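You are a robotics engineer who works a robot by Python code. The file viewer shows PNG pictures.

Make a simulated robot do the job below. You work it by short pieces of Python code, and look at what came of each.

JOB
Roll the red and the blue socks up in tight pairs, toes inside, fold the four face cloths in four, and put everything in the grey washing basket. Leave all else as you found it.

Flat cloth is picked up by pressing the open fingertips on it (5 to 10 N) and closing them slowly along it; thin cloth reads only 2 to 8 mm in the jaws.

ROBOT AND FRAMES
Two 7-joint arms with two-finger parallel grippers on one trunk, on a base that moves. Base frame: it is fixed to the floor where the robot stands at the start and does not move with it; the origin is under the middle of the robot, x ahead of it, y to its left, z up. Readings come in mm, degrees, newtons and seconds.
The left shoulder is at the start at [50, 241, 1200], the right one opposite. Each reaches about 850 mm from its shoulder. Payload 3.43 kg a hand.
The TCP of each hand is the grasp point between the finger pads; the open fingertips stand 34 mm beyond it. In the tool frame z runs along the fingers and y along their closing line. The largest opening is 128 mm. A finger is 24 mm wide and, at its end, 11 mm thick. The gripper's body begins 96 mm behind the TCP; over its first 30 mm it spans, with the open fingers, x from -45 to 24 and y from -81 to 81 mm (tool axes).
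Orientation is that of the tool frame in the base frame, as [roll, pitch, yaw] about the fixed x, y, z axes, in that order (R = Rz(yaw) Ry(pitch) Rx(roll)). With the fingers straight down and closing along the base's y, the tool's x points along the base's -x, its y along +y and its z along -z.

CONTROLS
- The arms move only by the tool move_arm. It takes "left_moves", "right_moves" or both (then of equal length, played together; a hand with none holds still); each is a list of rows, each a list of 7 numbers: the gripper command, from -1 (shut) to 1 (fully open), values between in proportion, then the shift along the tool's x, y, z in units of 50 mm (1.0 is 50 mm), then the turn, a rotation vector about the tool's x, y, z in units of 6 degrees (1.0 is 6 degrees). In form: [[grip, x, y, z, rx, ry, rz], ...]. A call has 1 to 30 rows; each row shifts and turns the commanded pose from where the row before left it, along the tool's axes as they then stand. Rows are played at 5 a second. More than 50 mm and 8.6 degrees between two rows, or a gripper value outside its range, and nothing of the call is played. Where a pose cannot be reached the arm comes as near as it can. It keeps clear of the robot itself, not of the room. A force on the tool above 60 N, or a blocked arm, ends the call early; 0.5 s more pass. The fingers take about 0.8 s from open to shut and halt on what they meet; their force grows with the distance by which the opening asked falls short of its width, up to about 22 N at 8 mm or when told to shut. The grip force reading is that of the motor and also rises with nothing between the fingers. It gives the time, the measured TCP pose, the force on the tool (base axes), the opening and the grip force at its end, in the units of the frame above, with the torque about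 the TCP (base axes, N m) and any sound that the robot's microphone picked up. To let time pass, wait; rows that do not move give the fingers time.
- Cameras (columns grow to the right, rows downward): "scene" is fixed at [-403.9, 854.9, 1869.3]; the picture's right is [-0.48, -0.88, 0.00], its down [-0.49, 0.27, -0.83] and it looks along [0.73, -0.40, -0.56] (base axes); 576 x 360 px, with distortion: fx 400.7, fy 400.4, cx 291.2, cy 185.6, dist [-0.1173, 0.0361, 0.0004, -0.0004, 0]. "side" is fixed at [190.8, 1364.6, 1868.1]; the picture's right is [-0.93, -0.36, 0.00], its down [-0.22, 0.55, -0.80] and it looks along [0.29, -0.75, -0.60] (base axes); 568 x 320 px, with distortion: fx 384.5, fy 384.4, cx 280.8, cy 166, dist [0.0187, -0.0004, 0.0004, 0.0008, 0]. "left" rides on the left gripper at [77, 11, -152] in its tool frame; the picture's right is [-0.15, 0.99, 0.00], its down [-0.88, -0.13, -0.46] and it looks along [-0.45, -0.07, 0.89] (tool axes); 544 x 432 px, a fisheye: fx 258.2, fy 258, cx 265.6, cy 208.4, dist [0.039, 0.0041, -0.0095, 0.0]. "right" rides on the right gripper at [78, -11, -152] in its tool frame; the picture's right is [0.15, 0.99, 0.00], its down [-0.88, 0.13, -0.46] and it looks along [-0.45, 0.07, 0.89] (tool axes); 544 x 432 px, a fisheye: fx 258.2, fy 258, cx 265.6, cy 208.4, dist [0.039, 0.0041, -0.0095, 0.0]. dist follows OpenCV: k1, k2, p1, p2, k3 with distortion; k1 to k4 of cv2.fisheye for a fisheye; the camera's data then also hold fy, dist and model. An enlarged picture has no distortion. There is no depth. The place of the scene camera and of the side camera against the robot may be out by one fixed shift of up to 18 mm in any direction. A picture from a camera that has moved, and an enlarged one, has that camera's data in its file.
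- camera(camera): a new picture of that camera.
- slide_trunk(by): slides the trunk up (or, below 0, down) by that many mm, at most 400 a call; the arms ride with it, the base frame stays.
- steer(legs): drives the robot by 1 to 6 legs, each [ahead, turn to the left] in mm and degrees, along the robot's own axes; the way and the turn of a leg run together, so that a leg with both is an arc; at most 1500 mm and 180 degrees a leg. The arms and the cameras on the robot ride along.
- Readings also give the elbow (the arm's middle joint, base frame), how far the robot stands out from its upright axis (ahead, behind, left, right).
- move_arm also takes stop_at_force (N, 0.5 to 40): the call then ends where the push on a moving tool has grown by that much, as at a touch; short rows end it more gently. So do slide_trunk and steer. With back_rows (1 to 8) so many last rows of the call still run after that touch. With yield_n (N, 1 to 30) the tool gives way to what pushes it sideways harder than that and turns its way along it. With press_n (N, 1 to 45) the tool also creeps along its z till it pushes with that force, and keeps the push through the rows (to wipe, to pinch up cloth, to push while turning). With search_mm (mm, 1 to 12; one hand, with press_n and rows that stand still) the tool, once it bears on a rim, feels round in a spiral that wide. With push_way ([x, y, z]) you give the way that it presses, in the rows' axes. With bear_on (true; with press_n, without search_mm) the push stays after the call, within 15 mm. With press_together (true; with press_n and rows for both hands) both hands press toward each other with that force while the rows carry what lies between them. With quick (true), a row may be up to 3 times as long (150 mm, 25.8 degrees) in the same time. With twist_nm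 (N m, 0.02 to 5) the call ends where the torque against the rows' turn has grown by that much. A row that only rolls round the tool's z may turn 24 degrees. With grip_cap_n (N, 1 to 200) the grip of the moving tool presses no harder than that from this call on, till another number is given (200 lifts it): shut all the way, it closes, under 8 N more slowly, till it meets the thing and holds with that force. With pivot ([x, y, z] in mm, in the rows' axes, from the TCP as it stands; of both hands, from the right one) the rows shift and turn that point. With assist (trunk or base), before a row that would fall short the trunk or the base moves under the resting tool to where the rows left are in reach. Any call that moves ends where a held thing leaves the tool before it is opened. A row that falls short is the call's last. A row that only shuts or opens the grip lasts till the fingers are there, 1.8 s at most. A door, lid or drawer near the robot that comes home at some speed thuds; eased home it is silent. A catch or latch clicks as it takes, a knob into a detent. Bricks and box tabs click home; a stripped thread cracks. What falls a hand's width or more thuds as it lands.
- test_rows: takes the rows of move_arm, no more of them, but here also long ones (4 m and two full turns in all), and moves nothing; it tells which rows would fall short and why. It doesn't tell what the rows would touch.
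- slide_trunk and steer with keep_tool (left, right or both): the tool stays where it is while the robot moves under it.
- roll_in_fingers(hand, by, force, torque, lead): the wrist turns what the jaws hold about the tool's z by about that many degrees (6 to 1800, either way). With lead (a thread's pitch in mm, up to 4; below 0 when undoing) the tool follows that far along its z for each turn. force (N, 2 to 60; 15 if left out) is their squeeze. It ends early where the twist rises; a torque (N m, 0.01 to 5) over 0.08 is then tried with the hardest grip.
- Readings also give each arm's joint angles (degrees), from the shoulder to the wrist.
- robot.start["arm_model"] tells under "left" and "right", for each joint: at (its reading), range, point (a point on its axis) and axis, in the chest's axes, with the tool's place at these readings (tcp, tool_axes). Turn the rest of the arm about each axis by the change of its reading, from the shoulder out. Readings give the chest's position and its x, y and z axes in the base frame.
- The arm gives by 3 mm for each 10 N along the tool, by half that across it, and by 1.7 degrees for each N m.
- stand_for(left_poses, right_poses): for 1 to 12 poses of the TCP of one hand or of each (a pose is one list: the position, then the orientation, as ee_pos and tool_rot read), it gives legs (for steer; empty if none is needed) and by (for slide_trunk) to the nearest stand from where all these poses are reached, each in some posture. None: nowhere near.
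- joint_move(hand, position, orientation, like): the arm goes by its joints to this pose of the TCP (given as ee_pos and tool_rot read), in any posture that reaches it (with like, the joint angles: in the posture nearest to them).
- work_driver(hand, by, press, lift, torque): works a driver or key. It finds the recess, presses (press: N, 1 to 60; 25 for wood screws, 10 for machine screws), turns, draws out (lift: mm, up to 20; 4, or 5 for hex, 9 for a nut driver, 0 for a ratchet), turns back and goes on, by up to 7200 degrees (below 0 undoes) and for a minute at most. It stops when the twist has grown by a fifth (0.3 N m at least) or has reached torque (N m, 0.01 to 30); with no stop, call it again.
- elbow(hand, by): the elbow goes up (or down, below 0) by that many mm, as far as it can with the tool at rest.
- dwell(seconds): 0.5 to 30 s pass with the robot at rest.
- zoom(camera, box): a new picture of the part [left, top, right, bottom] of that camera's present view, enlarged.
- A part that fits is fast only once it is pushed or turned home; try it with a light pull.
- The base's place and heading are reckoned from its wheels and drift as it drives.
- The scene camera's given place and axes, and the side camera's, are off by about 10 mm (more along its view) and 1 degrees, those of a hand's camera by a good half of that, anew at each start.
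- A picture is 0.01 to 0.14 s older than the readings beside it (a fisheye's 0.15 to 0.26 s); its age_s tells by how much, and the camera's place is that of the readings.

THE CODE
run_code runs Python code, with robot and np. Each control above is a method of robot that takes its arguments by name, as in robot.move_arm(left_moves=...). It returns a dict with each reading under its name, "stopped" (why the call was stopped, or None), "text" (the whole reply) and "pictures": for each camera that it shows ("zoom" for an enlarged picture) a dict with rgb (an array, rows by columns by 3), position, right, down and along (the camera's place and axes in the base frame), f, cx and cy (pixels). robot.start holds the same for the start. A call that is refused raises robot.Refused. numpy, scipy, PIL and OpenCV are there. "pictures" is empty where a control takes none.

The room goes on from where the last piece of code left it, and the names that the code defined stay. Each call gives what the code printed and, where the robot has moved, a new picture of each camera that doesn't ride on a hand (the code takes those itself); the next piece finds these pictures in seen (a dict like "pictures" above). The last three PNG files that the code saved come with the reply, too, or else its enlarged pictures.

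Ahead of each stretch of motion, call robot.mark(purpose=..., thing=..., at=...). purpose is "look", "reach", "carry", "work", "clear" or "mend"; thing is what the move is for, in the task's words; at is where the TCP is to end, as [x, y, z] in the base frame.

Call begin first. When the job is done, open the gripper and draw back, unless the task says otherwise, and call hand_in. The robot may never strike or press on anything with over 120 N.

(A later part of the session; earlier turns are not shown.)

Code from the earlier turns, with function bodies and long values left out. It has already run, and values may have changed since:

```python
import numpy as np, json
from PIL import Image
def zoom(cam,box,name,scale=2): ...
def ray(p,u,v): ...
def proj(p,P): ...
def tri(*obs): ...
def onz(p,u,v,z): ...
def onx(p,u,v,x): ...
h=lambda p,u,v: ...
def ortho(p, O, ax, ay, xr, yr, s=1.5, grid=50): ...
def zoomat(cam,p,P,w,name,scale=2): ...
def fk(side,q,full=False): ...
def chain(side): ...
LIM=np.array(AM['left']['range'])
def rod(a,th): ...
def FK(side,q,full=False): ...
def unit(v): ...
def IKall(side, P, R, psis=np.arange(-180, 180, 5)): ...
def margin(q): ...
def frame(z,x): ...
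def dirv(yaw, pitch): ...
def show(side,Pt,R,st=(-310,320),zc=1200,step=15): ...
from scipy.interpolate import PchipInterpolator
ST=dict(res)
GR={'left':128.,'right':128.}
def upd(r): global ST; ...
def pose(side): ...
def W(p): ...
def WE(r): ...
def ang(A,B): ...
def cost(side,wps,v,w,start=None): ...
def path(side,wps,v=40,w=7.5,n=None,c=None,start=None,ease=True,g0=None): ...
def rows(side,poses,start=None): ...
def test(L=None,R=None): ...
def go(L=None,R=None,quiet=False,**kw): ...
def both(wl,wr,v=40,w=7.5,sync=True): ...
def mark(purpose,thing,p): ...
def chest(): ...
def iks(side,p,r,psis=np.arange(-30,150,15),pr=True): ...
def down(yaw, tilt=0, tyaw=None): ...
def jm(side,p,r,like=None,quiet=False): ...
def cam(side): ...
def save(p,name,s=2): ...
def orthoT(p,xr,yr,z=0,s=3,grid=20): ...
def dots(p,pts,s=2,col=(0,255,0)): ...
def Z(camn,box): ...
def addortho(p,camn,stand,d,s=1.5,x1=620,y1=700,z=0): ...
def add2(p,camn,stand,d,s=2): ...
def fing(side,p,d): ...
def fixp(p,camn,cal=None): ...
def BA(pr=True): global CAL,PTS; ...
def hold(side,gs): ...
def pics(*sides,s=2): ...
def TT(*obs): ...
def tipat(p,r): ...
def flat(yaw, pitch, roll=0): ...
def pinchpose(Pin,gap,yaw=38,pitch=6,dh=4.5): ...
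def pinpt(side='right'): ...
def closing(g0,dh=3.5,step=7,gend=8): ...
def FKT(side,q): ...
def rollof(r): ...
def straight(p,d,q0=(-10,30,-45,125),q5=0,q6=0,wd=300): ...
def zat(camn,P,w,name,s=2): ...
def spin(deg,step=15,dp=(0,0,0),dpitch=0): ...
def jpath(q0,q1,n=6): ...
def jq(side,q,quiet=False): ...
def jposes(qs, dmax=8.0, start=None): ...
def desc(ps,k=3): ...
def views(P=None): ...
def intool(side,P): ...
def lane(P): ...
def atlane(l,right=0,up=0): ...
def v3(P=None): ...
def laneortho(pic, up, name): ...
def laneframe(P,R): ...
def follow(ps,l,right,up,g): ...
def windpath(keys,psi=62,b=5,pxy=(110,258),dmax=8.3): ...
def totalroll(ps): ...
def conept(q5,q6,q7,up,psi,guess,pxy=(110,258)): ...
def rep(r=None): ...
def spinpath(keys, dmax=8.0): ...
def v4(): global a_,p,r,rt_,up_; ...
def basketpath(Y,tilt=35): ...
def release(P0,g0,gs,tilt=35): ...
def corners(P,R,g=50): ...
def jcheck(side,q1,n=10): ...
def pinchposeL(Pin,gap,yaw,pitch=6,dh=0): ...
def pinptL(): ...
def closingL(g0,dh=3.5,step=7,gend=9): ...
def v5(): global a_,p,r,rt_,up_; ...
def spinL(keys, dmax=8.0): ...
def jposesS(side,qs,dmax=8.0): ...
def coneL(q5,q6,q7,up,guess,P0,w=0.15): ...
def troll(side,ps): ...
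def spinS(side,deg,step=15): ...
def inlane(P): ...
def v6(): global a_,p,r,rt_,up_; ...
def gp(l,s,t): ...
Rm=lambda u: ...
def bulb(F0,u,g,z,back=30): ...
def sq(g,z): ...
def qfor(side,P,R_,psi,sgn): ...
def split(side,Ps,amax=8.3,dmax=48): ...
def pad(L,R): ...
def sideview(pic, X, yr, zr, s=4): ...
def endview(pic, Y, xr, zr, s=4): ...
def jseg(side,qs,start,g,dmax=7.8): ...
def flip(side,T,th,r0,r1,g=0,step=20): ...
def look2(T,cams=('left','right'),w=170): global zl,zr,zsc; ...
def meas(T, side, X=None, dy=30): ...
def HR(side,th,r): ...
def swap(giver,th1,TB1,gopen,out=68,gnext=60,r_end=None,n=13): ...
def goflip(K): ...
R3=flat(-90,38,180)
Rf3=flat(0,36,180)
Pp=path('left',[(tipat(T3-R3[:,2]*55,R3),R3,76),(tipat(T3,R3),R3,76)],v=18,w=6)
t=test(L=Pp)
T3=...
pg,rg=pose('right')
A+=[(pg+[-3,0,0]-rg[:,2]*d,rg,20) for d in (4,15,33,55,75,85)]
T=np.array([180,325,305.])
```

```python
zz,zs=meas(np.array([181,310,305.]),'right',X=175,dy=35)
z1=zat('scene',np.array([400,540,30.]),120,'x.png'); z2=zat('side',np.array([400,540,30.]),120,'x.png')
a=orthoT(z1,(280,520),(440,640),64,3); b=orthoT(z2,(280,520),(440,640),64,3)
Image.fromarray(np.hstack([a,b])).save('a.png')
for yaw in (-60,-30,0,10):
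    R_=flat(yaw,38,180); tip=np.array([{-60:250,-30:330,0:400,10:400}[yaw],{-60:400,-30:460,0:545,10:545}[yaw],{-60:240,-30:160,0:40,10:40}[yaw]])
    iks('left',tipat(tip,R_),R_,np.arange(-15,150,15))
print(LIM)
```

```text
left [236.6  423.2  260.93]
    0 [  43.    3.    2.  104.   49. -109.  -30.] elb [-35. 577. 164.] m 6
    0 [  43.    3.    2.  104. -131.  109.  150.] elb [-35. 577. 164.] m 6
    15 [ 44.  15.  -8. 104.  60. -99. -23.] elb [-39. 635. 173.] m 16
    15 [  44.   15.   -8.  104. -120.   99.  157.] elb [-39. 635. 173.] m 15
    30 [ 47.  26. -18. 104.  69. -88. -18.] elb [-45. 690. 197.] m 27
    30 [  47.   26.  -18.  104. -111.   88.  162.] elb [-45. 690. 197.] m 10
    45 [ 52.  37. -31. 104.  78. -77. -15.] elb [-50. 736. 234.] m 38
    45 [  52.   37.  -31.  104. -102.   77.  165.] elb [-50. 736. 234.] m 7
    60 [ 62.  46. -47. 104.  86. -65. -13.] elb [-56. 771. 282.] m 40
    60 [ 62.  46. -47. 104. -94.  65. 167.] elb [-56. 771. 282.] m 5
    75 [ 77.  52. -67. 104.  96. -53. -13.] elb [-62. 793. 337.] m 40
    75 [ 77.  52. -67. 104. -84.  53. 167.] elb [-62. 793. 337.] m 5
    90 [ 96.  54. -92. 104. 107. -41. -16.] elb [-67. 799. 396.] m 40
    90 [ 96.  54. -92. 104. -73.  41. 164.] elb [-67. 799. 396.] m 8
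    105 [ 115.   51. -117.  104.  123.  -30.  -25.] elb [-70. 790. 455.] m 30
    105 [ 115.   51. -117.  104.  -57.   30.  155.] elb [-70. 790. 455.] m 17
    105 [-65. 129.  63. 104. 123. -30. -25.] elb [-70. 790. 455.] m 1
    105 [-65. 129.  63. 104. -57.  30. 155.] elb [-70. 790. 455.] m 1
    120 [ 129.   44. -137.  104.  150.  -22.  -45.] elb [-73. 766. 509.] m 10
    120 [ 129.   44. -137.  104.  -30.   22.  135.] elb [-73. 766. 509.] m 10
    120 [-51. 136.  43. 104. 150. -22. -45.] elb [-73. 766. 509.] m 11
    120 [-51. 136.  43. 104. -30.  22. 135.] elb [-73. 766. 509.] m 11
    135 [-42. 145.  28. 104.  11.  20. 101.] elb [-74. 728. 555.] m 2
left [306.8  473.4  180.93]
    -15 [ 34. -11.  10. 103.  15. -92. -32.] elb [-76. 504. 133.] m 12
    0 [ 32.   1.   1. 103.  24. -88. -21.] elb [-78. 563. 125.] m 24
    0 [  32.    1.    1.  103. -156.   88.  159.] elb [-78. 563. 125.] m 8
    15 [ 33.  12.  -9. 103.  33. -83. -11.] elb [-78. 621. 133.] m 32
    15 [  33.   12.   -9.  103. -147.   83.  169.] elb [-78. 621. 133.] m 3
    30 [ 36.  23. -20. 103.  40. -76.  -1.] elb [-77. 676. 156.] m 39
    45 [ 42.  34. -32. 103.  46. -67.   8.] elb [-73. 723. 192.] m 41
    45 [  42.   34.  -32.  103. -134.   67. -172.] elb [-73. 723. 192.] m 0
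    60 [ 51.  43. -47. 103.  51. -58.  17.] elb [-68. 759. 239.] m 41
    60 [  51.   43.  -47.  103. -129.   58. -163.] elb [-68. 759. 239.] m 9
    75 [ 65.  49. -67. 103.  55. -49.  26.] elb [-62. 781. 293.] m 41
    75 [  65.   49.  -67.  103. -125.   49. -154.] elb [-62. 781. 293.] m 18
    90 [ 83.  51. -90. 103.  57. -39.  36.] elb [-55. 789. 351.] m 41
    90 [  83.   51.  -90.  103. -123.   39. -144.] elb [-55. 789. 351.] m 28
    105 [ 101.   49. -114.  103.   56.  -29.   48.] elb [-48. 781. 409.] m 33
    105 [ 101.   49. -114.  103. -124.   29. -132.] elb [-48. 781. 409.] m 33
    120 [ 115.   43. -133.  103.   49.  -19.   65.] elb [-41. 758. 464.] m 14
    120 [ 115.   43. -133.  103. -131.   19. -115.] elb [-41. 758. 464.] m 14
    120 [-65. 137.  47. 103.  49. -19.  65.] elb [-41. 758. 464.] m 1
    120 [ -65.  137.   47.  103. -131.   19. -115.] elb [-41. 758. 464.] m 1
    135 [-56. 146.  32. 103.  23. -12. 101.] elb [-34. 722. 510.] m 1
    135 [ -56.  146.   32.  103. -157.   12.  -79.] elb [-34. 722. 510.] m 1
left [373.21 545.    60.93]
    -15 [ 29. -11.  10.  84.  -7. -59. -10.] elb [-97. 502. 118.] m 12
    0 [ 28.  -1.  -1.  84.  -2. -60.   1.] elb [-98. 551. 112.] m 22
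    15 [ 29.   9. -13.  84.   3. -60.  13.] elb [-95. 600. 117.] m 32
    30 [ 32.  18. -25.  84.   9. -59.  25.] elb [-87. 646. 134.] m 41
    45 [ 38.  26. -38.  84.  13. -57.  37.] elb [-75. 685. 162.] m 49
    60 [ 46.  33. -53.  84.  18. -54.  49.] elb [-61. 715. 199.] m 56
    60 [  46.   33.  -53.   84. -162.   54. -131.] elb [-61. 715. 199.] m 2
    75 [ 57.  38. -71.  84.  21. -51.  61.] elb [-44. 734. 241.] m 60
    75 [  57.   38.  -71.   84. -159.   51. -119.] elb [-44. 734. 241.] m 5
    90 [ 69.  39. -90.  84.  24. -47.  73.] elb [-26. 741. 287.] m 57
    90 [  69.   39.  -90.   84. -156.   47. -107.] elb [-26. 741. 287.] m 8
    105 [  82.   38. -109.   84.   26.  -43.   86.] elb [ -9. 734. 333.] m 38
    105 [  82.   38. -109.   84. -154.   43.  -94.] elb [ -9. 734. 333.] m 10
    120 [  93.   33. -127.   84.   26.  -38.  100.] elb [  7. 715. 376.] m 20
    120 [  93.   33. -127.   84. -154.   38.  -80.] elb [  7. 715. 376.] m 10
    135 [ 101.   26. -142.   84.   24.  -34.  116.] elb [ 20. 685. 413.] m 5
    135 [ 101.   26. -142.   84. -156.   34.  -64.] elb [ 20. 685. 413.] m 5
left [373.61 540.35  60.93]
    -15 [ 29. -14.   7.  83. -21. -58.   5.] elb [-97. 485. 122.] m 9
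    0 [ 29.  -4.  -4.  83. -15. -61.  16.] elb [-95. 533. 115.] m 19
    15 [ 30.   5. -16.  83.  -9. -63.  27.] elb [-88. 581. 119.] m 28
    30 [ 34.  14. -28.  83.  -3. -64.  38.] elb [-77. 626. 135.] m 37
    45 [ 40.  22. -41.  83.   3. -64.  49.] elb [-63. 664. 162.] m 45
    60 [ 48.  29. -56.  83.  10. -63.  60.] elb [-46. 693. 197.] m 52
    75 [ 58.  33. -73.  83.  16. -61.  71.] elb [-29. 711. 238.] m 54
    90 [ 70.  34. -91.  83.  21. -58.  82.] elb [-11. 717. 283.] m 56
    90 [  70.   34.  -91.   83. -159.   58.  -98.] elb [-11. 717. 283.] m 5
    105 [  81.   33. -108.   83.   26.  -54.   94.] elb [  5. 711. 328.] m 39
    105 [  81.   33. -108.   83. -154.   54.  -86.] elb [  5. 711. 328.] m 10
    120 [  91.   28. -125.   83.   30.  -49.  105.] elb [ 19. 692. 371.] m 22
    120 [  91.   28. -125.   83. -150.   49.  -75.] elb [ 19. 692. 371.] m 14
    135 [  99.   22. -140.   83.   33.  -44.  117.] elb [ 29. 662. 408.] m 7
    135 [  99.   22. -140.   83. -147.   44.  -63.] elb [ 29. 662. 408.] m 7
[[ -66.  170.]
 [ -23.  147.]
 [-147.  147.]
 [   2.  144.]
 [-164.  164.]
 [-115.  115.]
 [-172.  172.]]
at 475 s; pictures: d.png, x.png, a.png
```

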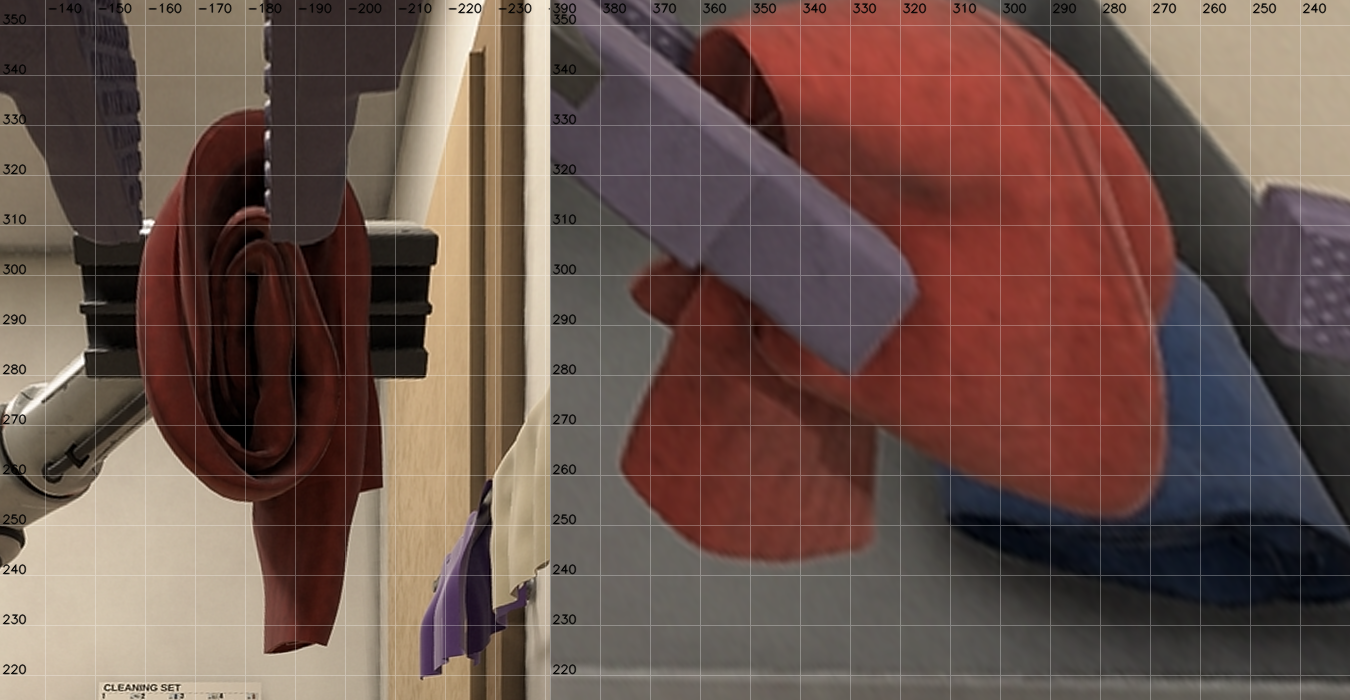

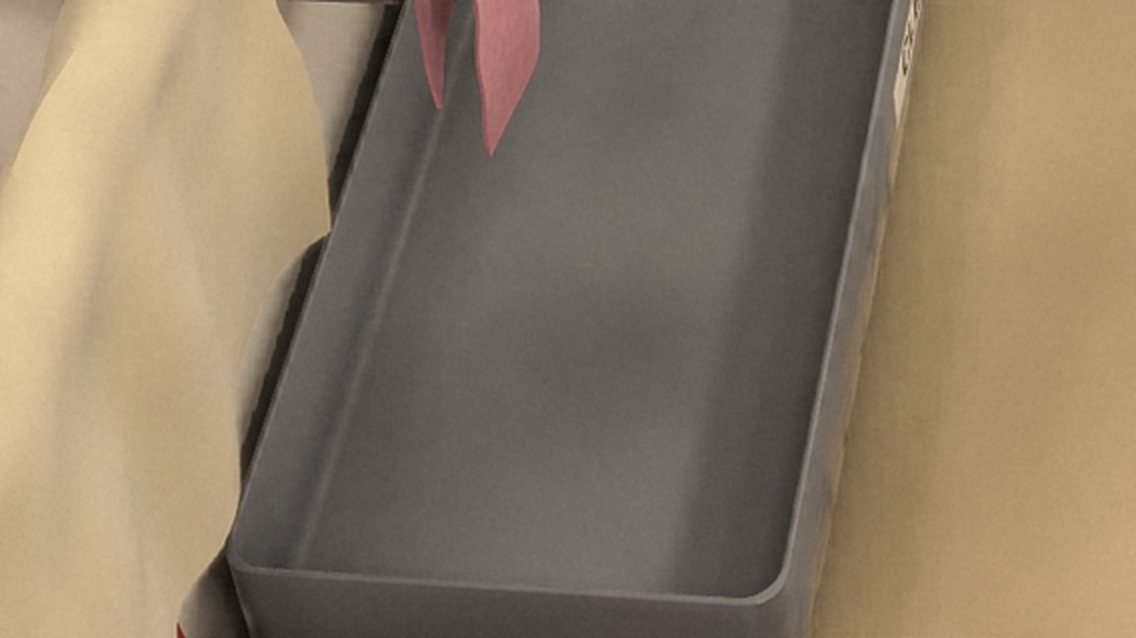

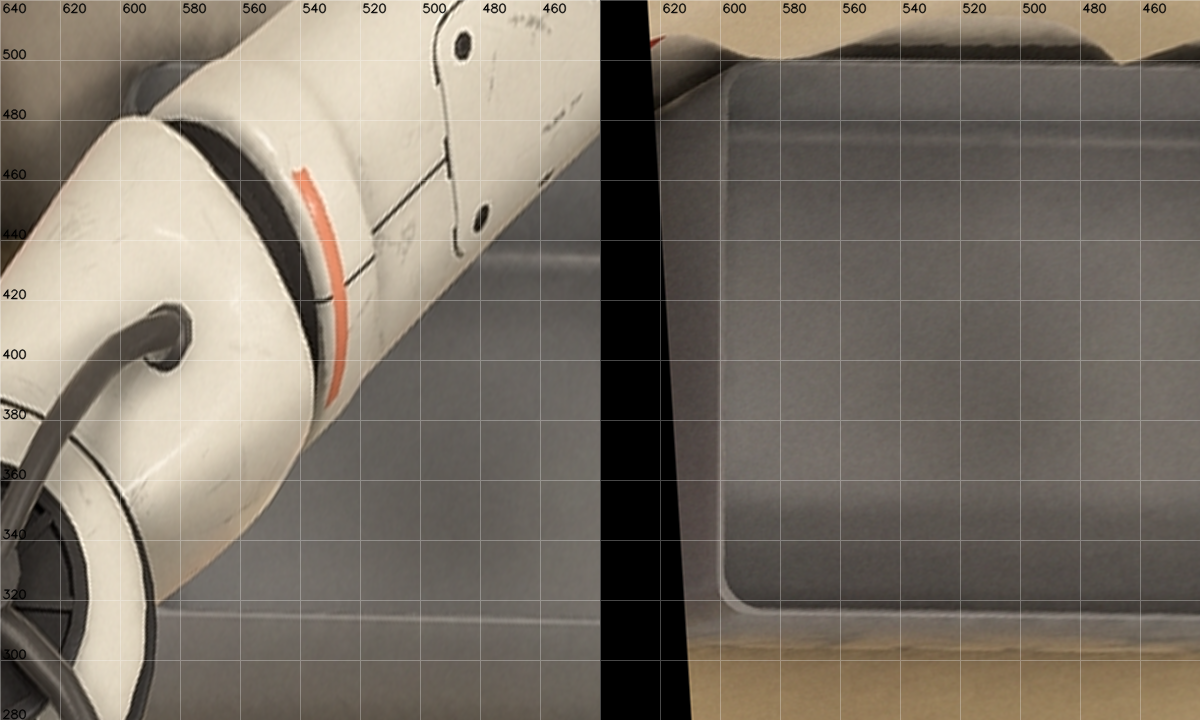

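```python
Rf=flat(6,30,188)
Rm=flat(0,32,180); Pm=tipat([345,480,165],Rm)
iks('left',Pm,Rm,np.arange(45,135,15))
q0=np.array(ST['left_joint angles'])
def show(side,Ps,k=2):
    for P,R_,g in Ps[::k]:
        c=corners(P,R_); print((P+34*R_[:,2]).round(),'z',R_[:,2].round(2),'x',R_[:,0].round(2),'minZ',c[:,2].min().round(),'maxX',c[:,0].max().round(),'maxY',c[:,1].max().round())
tail=[(tipat([412,497,100],Rm),Rm,0)]
for psi in (90,105):
    q1=qfor('left',Pm,Rm,psi,-1)
    Ps=jseg('left',[q0,q1],pose('left'),0)
    print(psi,q1.round(),len(Ps)); show('left',Ps)
    Ps2=Ps+path('left',[(Pm,Rm,0)]+tail,start=Ps[-1][:2])
    test(L=Ps2)
Pc=path('left',[(tipat([250,400,240],flat(-55,38,180)),flat(-55,38,180),0),(Pm,Rm,0)]+tail)
test(L=Pc)
```

```text
left [316.17 480.   183.02]
    45 [ 40.  25. -39. 108.   7. -79.  43.] elb [-64. 676. 168.] m 36
    60 [ 50.  33. -53. 108.  13. -77.  55.] elb [-48. 714. 213.] m 36
    75 [ 63.  39. -69. 108.  19. -73.  68.] elb [-33. 738. 268.] m 36
    75 [  63.   39.  -69.  108. -161.   73. -112.] elb [-33. 738. 268.] m 3
    90 [ 78.  41. -88. 108.  23. -69.  80.] elb [-20. 747. 327.] m 36
    90 [  78.   41.  -88.  108. -157.   69. -100.] elb [-20. 747. 327.] m 7
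    105 [  94.   39. -107.  108.   27.  -64.   92.] elb [-11. 741. 387.] m 36
    105 [  94.   39. -107.  108. -153.   64.  -88.] elb [-11. 741. 387.] m 11
    120 [ 107.   34. -125.  108.   29.  -58.  104.] elb [ -5. 719. 444.] m 22
    120 [ 107.   34. -125.  108. -151.   58.  -76.] elb [ -5. 719. 444.] m 13
90 [ 78.  41. -88. 108.  23. -69.  80.] 15
[191. 308. 323.] z [ 0.04 -0.86 -0.51] x [ 0.    0.51 -0.86] minZ 312.0 maxX 260.0 maxY 539.0
[220. 275. 360.] z [ 0.17 -0.94 -0.28] x [ 0.    0.28 -0.96] minZ 310.0 maxX 272.0 maxY 506.0
[263. 269. 387.] z [ 0.35 -0.93 -0.09] x [-0.01  0.09 -1.  ] minZ 302.0 maxX 297.0 maxY 484.0
[313. 288. 390.] z [ 0.57 -0.82  0.01] x [-0.04 -0.04 -1.  ] minZ 286.0 maxX 343.0 maxY 492.0
[356. 327. 362.] z [ 0.76 -0.65 -0.01] x [-0.1  -0.1  -0.99] minZ 260.0 maxX 380.0 maxY 512.0
[379. 373. 311.] z [ 0.88 -0.45 -0.13] x [-0.19 -0.1  -0.98] minZ 229.0 maxX 397.0 maxY 529.0
[379. 421. 247.] z [ 0.92 -0.25 -0.3 ] x [-0.32 -0.07 -0.94] minZ 199.0 maxX 391.0 maxY 543.0
[357. 465. 185.] z [ 0.88 -0.06 -0.47] x [-0.47 -0.02 -0.88] minZ 173.0 maxX 365.0 maxY 552.0
test 20 rows: every row is in reach
105 [  94.   39. -107.  108.   27.  -64.   92.] 14
[191. 307. 322.] z [ 0.05 -0.86 -0.51] x [-0.01  0.51 -0.86] minZ 311.0 maxX 260.0 maxY 539.0
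[223. 274. 354.] z [ 0.18 -0.94 -0.29] x [-0.05  0.29 -0.96] minZ 308.0 maxX 274.0 maxY 505.0
[269. 269. 371.] z [ 0.38 -0.91 -0.14] x [-0.1   0.11 -0.99] minZ 293.0 maxX 303.0 maxY 483.0
[318. 291. 361.] z [ 0.6  -0.8  -0.08] x [-0.16 -0.01 -0.99] minZ 272.0 maxX 348.0 maxY 491.0
[356. 331. 324.] z [ 0.77 -0.62 -0.14] x [-0.22 -0.07 -0.97] minZ 243.0 maxX 380.0 maxY 511.0
[373. 381. 269.] z [ 0.88 -0.4  -0.26] x [-0.31 -0.07 -0.95] minZ 213.0 maxX 390.0 maxY 530.0
[366. 435. 211.] z [ 0.89 -0.18 -0.41] x [-0.42 -0.04 -0.9 ] minZ 186.0 maxX 377.0 maxY 545.0
test 19 rows: every row is in reach
test 16 rows: left hand would fall short: row 11, 12, 13 (row 11: joint 5, 7 at its end (1 is at the shoulder); short by 15.0 mm and 8.0 degrees; another posture of the arm reaches the last pose; with assist the robot looks for a place from which the rows are in reach)
at 475 s; pictures: scene, side
```

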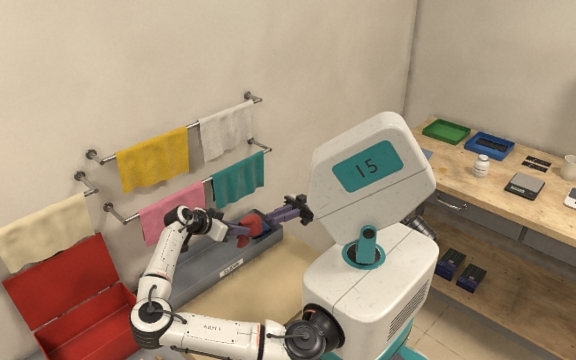

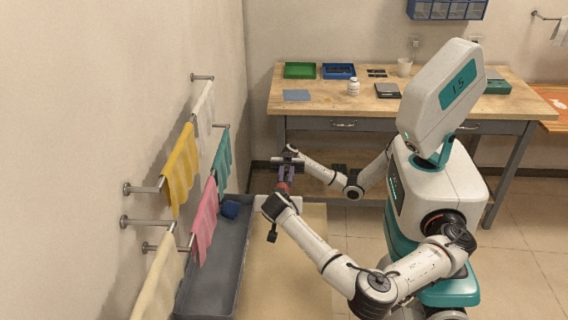

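```python
from scipy.optimize import minimize
Rm=flat(0,32,180); Pm=tipat([350,480,165],Rm)
def evalp(qs,n=25):
    qs=np.array(qs,float); s=np.r_[0,np.cumsum(np.abs(np.diff(qs,axis=0)).max(1))]; I=PchipInterpolator(s,qs)
    return [FKT('left',I(u)) for u in np.linspace(0,s[-1],n)]
q1=qfor('left',Pm,Rm,105,-1)
def f(qm):
    E=evalp([q0,qm,q1]); tp=np.array([P+34*R_[:,2] for P,R_,_ in E]); far=np.array([P+95*R_[:,2] for P,R_,_ in E])
    L=np.linalg.norm(np.diff(tp,axis=0),axis=1).sum(); A=sum(ang(E[i][1],E[i+1][1]) for i in range(len(E)-1))
    pen=np.sum(np.clip(far[:,0]-340,0,None)*(far[:,2]>170))+np.sum(np.clip(285-far[3:,1],0,None)*(far[3:,2]>200))+np.sum(np.clip(165-tp[:,2],0,None))
    tilt=sum(abs(R_[2,1]) for _,R_,_ in E)
    m=np.clip(18-margin(qm),0,None)
    return L+2*A+3*pen+20*m+10*tilt+0.5*np.abs(qm-(q0+q1)/2)[[0,1,2,3]].sum()
o=minimize(f,np.array([112,42,-115,112,-10,0,110.]),method='Powell',options=dict(maxfev=1500))
qm=o.x; print(qm.round(),o.fun)
Ps=jseg('left',[q0,qm,q1],pose('left'),0); show('left',Ps,1)
Ps2=Ps+path('left',[(Pm,Rm,0),(tipat([412,497,100],Rm),Rm,0)],start=Ps[-1][:2],ease=False)
test(L=Ps2)
print([x[3].round() for _,_,x in evalp([q0,qm,q1],6)])
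```

```text
[  94.   44. -115.  112.  -22.   -0.  106.] 719.1564157906404
[173. 319. 274.] z [-0.  -0.8 -0.6] x [ 0.   0.6 -0.8] minZ 265.0 maxX 249.0 maxY 546.0
[162. 305. 244.] z [-0.01 -0.82 -0.57] x [ 0.    0.57 -0.82] minZ 234.0 maxX 239.0 maxY 534.0
[149. 291. 215.] z [-0.   -0.84 -0.54] x [-0.01  0.54 -0.84] minZ 205.0 maxX 225.0 maxY 522.0
[138. 277. 187.] z [ 0.03 -0.87 -0.49] x [-0.05  0.49 -0.87] minZ 175.0 maxX 210.0 maxY 510.0
[142. 268. 167.] z [ 0.14 -0.89 -0.43] x [-0.1   0.42 -0.9 ] minZ 148.0 maxX 201.0 maxY 502.0
[166. 270. 164.] z [ 0.26 -0.88 -0.39] x [-0.13  0.37 -0.92] minZ 138.0 maxX 207.0 maxY 500.0
[199. 278. 172.] z [ 0.39 -0.85 -0.36] x [-0.15  0.33 -0.93] minZ 139.0 maxX 234.0 maxY 502.0
[231. 292. 178.] z [ 0.51 -0.79 -0.33] x [-0.17  0.29 -0.94] minZ 140.0 maxX 264.0 maxY 504.0
[260. 310. 182.] z [ 0.61 -0.72 -0.32] x [-0.2   0.26 -0.95] minZ 142.0 maxX 290.0 maxY 507.0
[286. 332. 183.] z [ 0.7  -0.63 -0.33] x [-0.23  0.23 -0.94] minZ 143.0 maxX 313.0 maxY 515.0
[307. 356. 181.] z [ 0.78 -0.53 -0.34] x [-0.28  0.2  -0.94] minZ 145.0 maxX 331.0 maxY 525.0
[325. 383. 177.] z [ 0.83 -0.41 -0.37] x [-0.33  0.17 -0.93] minZ 148.0 maxX 345.0 maxY 534.0
[338. 411. 173.] z [ 0.86 -0.3  -0.41] x [-0.39  0.13 -0.91] minZ 151.0 maxX 354.0 maxY 542.0
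[346. 438. 170.] z [ 0.87 -0.18 -0.45] x [-0.44  0.09 -0.89] minZ 157.0 maxX 359.0 maxY 548.0
[350. 465. 166.] z [ 0.86 -0.06 -0.5 ] x [-0.5   0.04 -0.87] minZ 156.0 maxX 358.0 maxY 553.0
test 18 rows: every row is in reach
[array([-30., 757., 436.]), array([-26., 758., 404.]), array([-25., 759., 384.]), array([-24., 758., 382.]), array([-18., 751., 383.]), array([ -9., 739., 387.])]
at 475 s; pictures: scene, side
```

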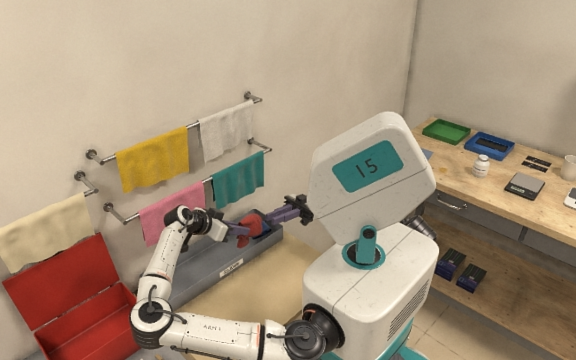

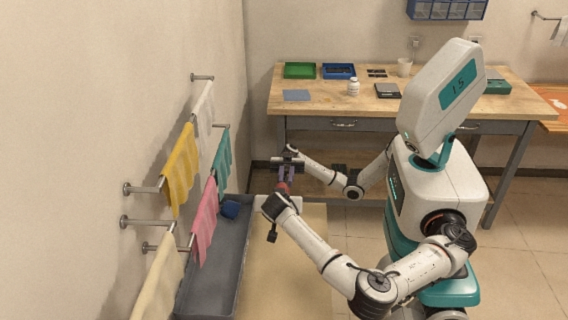

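```python
Rm2=flat(2,31,180)
Ps2=Ps+path('left',[(tipat([385,492,150],Rm),Rm,0),(tipat([413,497,98],Rm2),Rm2,0)],start=Ps[-1][:2],v=30)
test(L=Ps2)
mark('carry','red pair of socks',tipat([415,562,38],Rf))
go(L=Ps2)
zl=zat('left',np.array([420,540,50.]),260,'a.png'); zs=zat('scene',np.array([410,520,60.]),100,'b.png'); zd=zat('side',np.array([410,520,60.]),100,'c.png')
```

```text
test 20 rows: every row is in reach
L p [383.5 496.8 115.9] z [ 0.85  0.03 -0.52] x [-0.52 -0.01 -0.86] F [-2.4  1.3  3. ] gap 12.2 gf 20.6 q [  94.   29. -122.   87.   23.  -49.  104.]
R p [173.5 201.3 287.2] z [0.01 0.98 0.21] x [-0.    0.21 -0.98] F [ 5.1 -2.9 -3.3] gap 20.1 gf 0.1 q [ 28.   9.  10.  89. 109. -94. -60.]
t 479.3 stopped None chestz 1130.5 {}
at 480 s; pictures: scene, side, a.png, b.png, c.png
```

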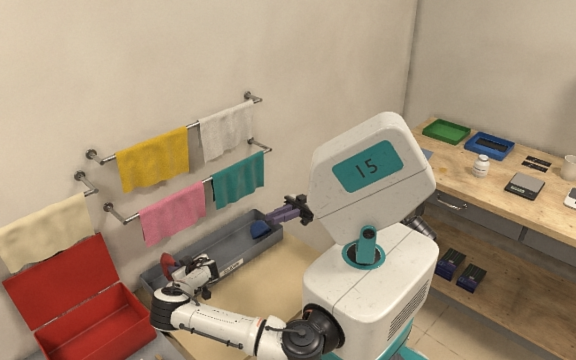

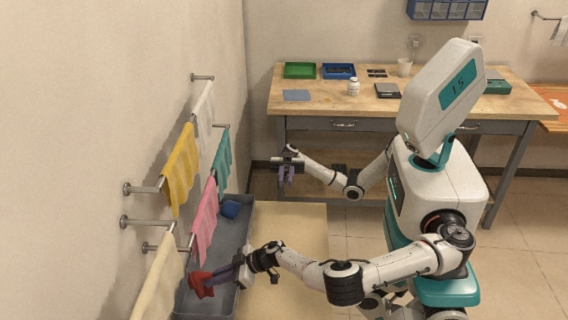

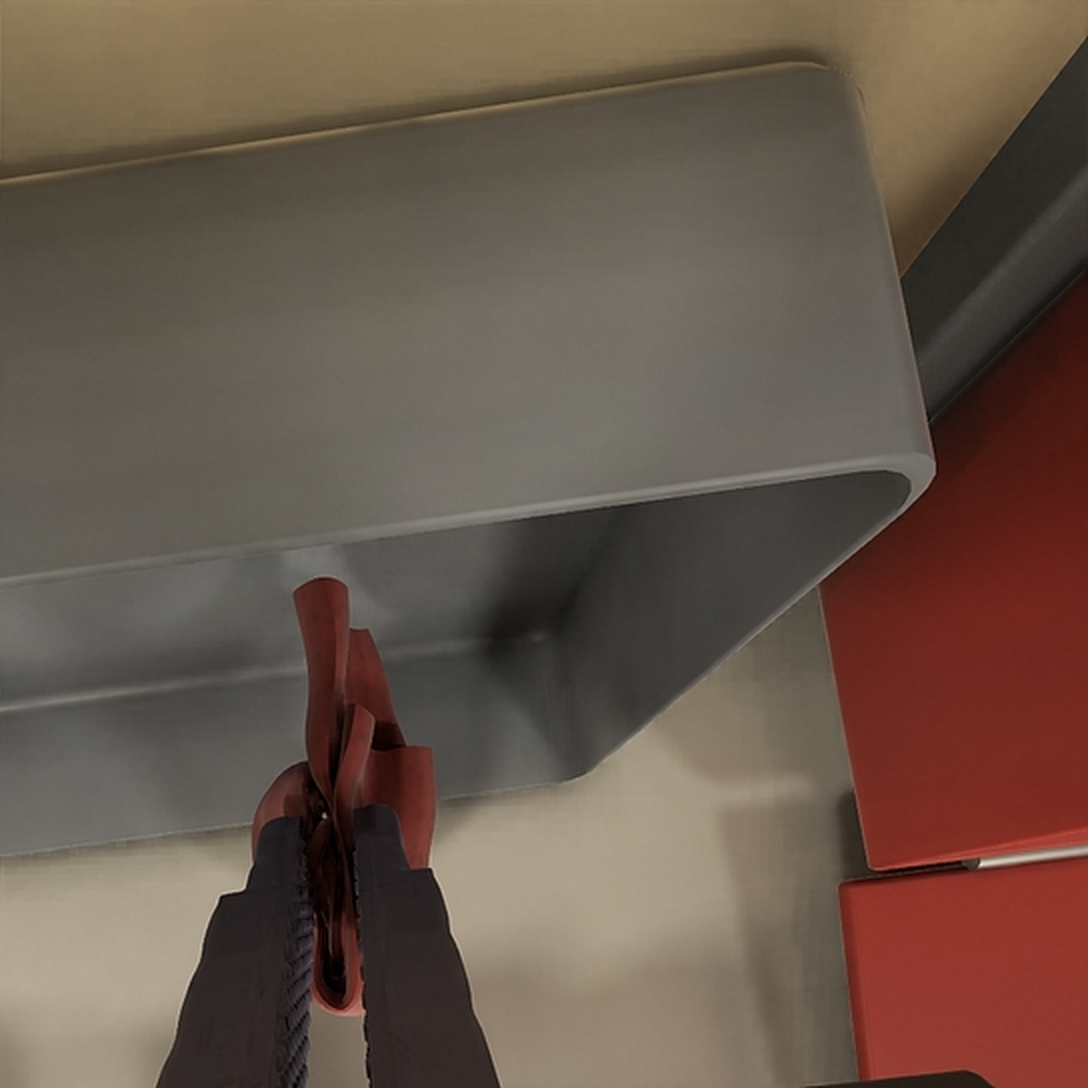

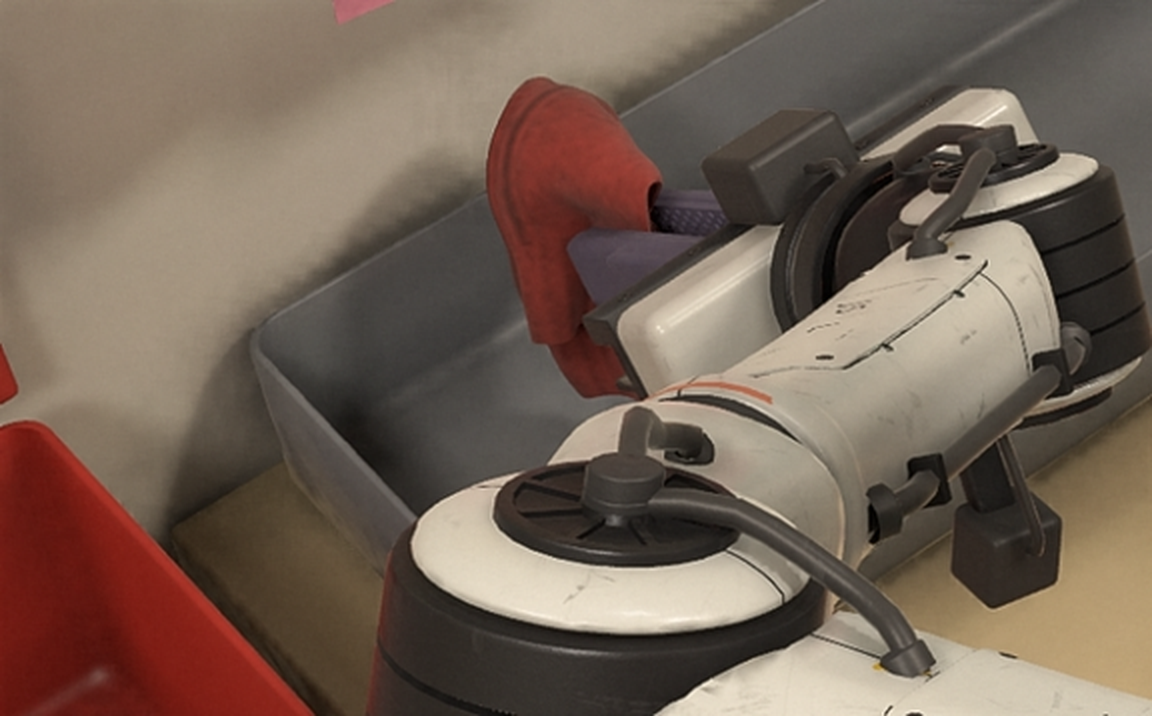

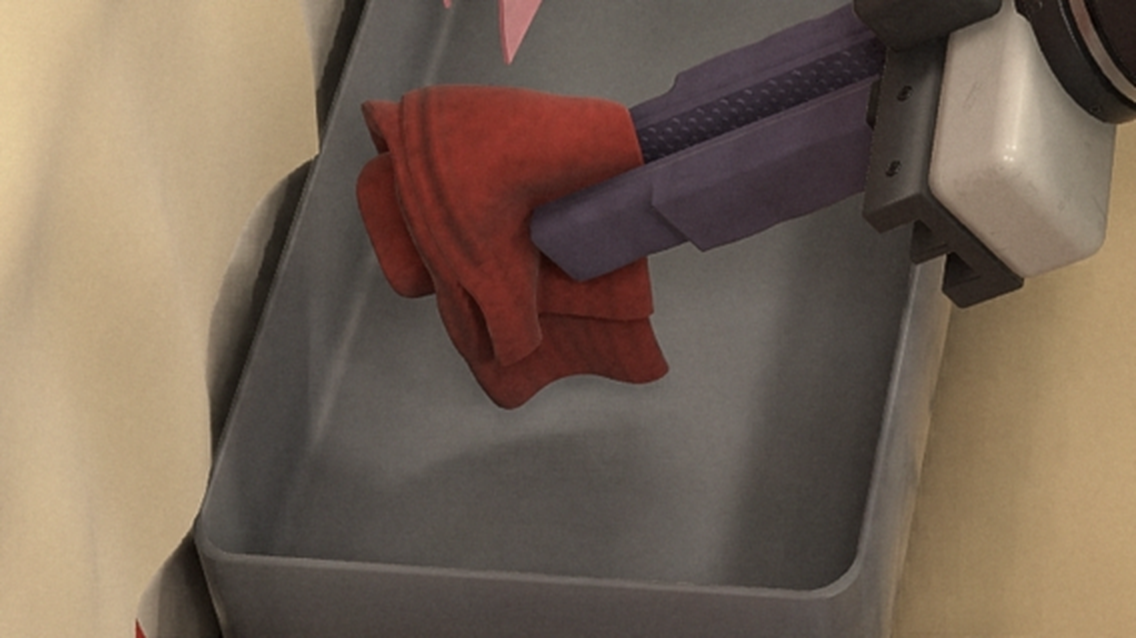

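```python
print(TT((zl,905,480),(zd,848,582)), TT((zl,580,776),(zd,212,545),(zs,260,335)))
print('cuff near corner',TT((zl,322,578),(zd,665,378)),' far', TT((zl,360,630),(zd,508,406)))
a=orthoT(zl,(300,510),(480,630),64,3); b=orthoT(zl,(300,510),(480,630),6,3)
c=endview(zd,505,(350,500),(0,160),4)
c=np.vstack([c,np.zeros((max(0,a.shape[0]-c.shape[0]),c.shape[1],3),np.uint8)])[:a.shape[0]]
Image.fromarray(np.hstack([a,b,c])).save('d.png')
```

```text
(array([321.2, 593.8,  66.4]), [4.2, 4.2]) (array([493.2, 593.6,  66.3]), [2.1, 2.7, 1.9])
cuff near corner (array([390.9, 508.1,  29.9]), [5.0, 5.0])  far (array([435.8, 517.6,  24.2]), [3.9, 3.9])
at 480 s; pictures: d.png
```

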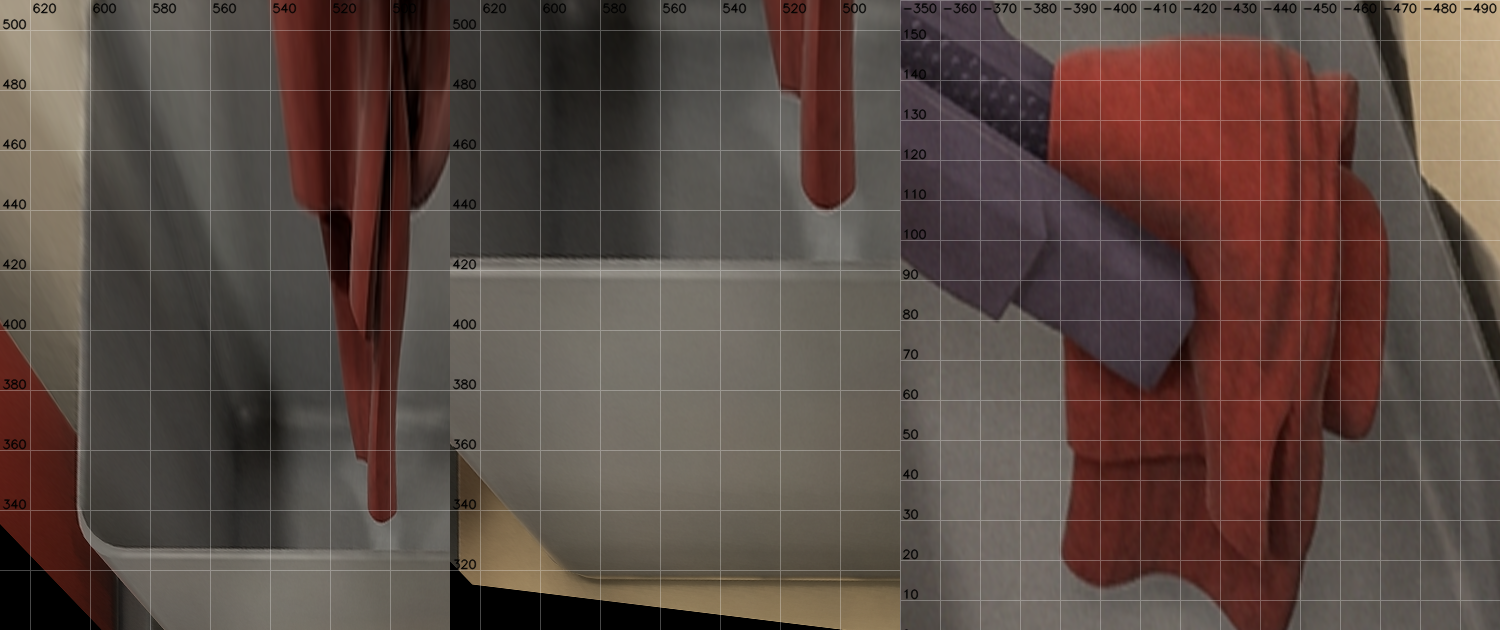

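```python
Rf=flat(6,31,187)
wp=[(tipat([414,505,78],flat(2,31,181)),flat(2,31,181),0),(tipat([415,533,55],flat(4,31,183)),flat(4,31,183),0),(tipat([416,555,44],flat(5,31,186)),flat(5,31,186),0),(tipat([416,566,40],Rf),Rf,0)]
Pp=path('left',wp,v=11)
test(L=Pp)
go(L=Pp)
zl=zat('left',np.array([420,560,50.]),200,'a.png'); zs=zat('scene',np.array([420,555,40.]),80,'b.png'); zd=zat('side',np.array([420,550,50.]),80,'c.png')
```

```text
test 10 rows: every row is in reach
L p [386.9 562.8  56.9] z [ 0.85  0.09 -0.51] x [-0.49 -0.18 -0.85] F [-2.8  1.4  1.7] gap 12.2 gf 20.0 q [  84.   34. -120.   81.   12.  -46.  115.]
R p [173.5 201.3 286.9] z [0.01 0.98 0.21] x [-0.    0.21 -0.98] F [ 3.8 -1.6 -3.8] gap 20.1 gf 0.0 q [ 28.   9.  10.  88. 109. -94. -61.]
t 482.4 stopped None chestz 1134.7 {}
at 483 s; pictures: scene, side, a.png, b.png, c.png
```

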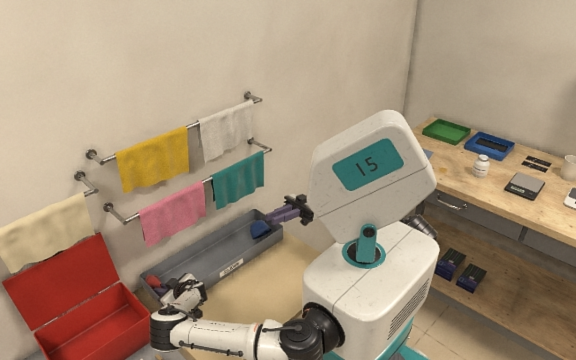

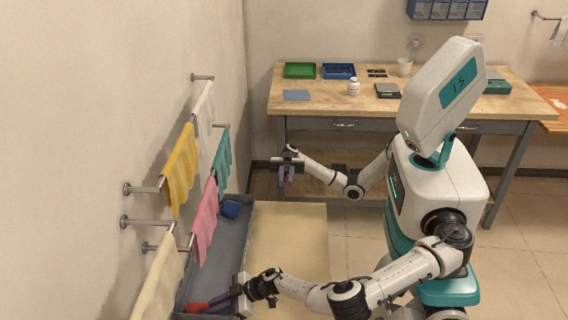

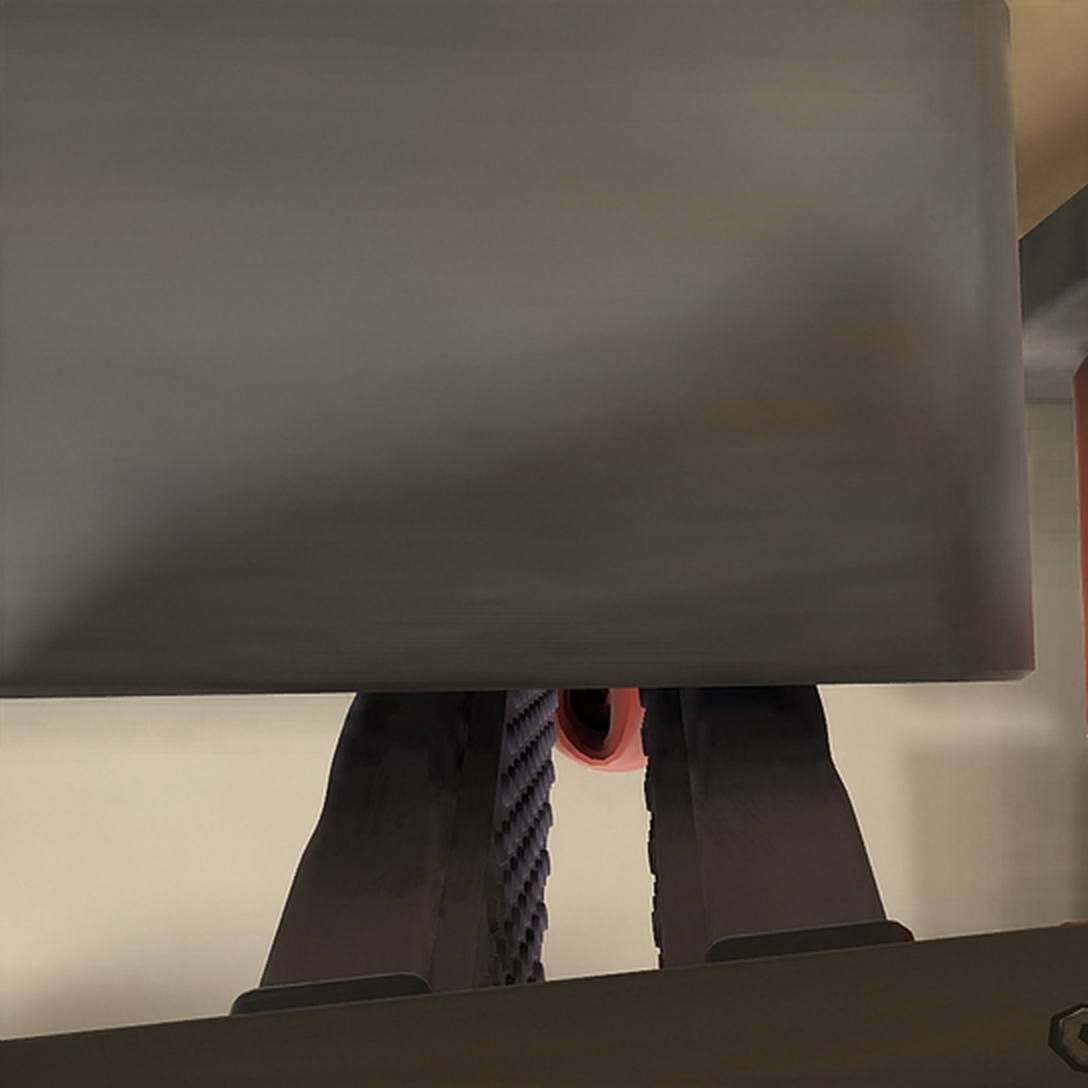

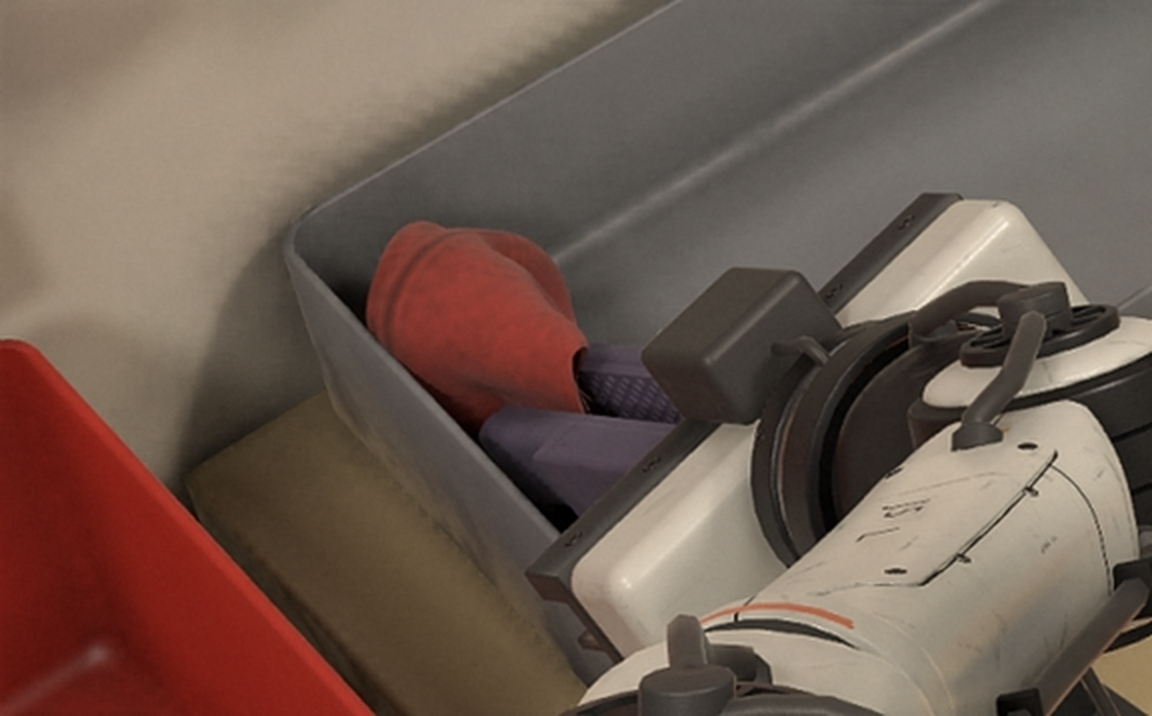

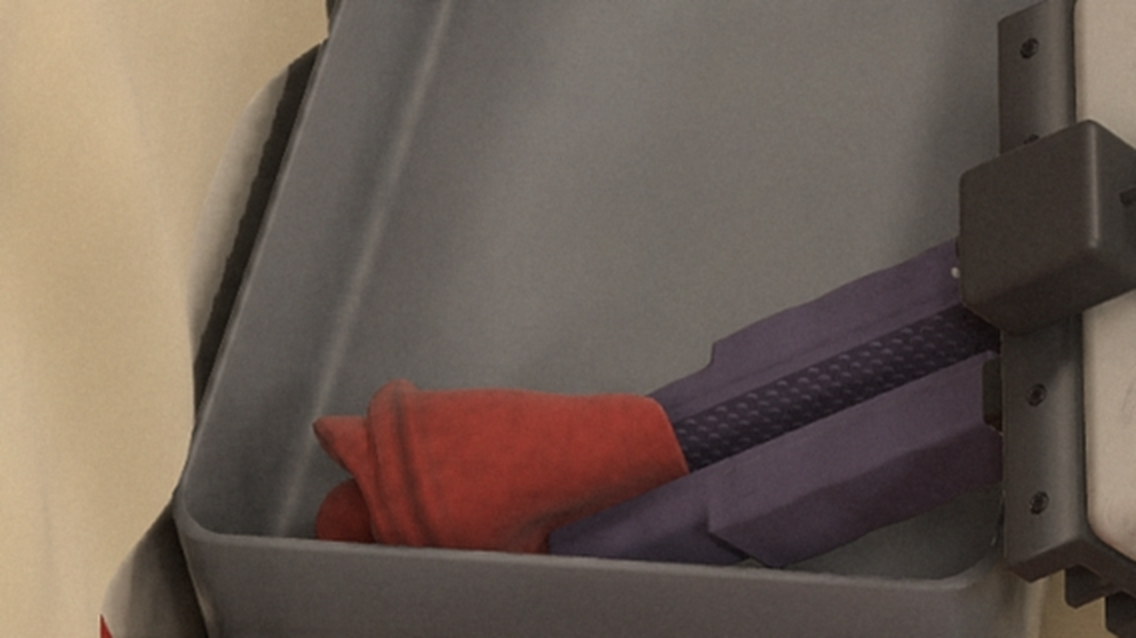

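```python
Pp=[(tipat([416,566,37],Rf),Rf,0),(tipat([416,566,36],Rf),Rf,18),(tipat([416,564,36],Rf),Rf,23),(tipat([416,562,36],Rf),Rf,28),(tipat([416,560,36],Rf),Rf,33),(tipat([416,559,36],Rf),Rf,36),(tipat([416,559,36],Rf),Rf,36)]
mark('clear','red pair of socks',Pp[-1][0])
go(L=Pp)
zs=zat('scene',np.array([420,555,40.]),80,'b.png'); zd=zat('side',np.array([420,550,50.]),80,'c.png')
```

```text
L p [386.9 555.9  54.4] z [ 0.85  0.09 -0.51] x [-0.5  -0.17 -0.85] F [-3.1  1.6  2.6] gap 26.5 gf 0.1 q [  84.   33. -119.   80.   13.  -46.  115.]
R p [173.5 201.3 287.1] z [0.01 0.98 0.21] x [-0.    0.21 -0.98] F [ 3.8 -1.5 -3.7] gap 20.1 gf 0.0 q [ 28.   9.  10.  88. 109. -94. -61.]
t 484.9 stopped None chestz 1134.6 {}
at 485 s; pictures: scene, side, b.png, c.png
```

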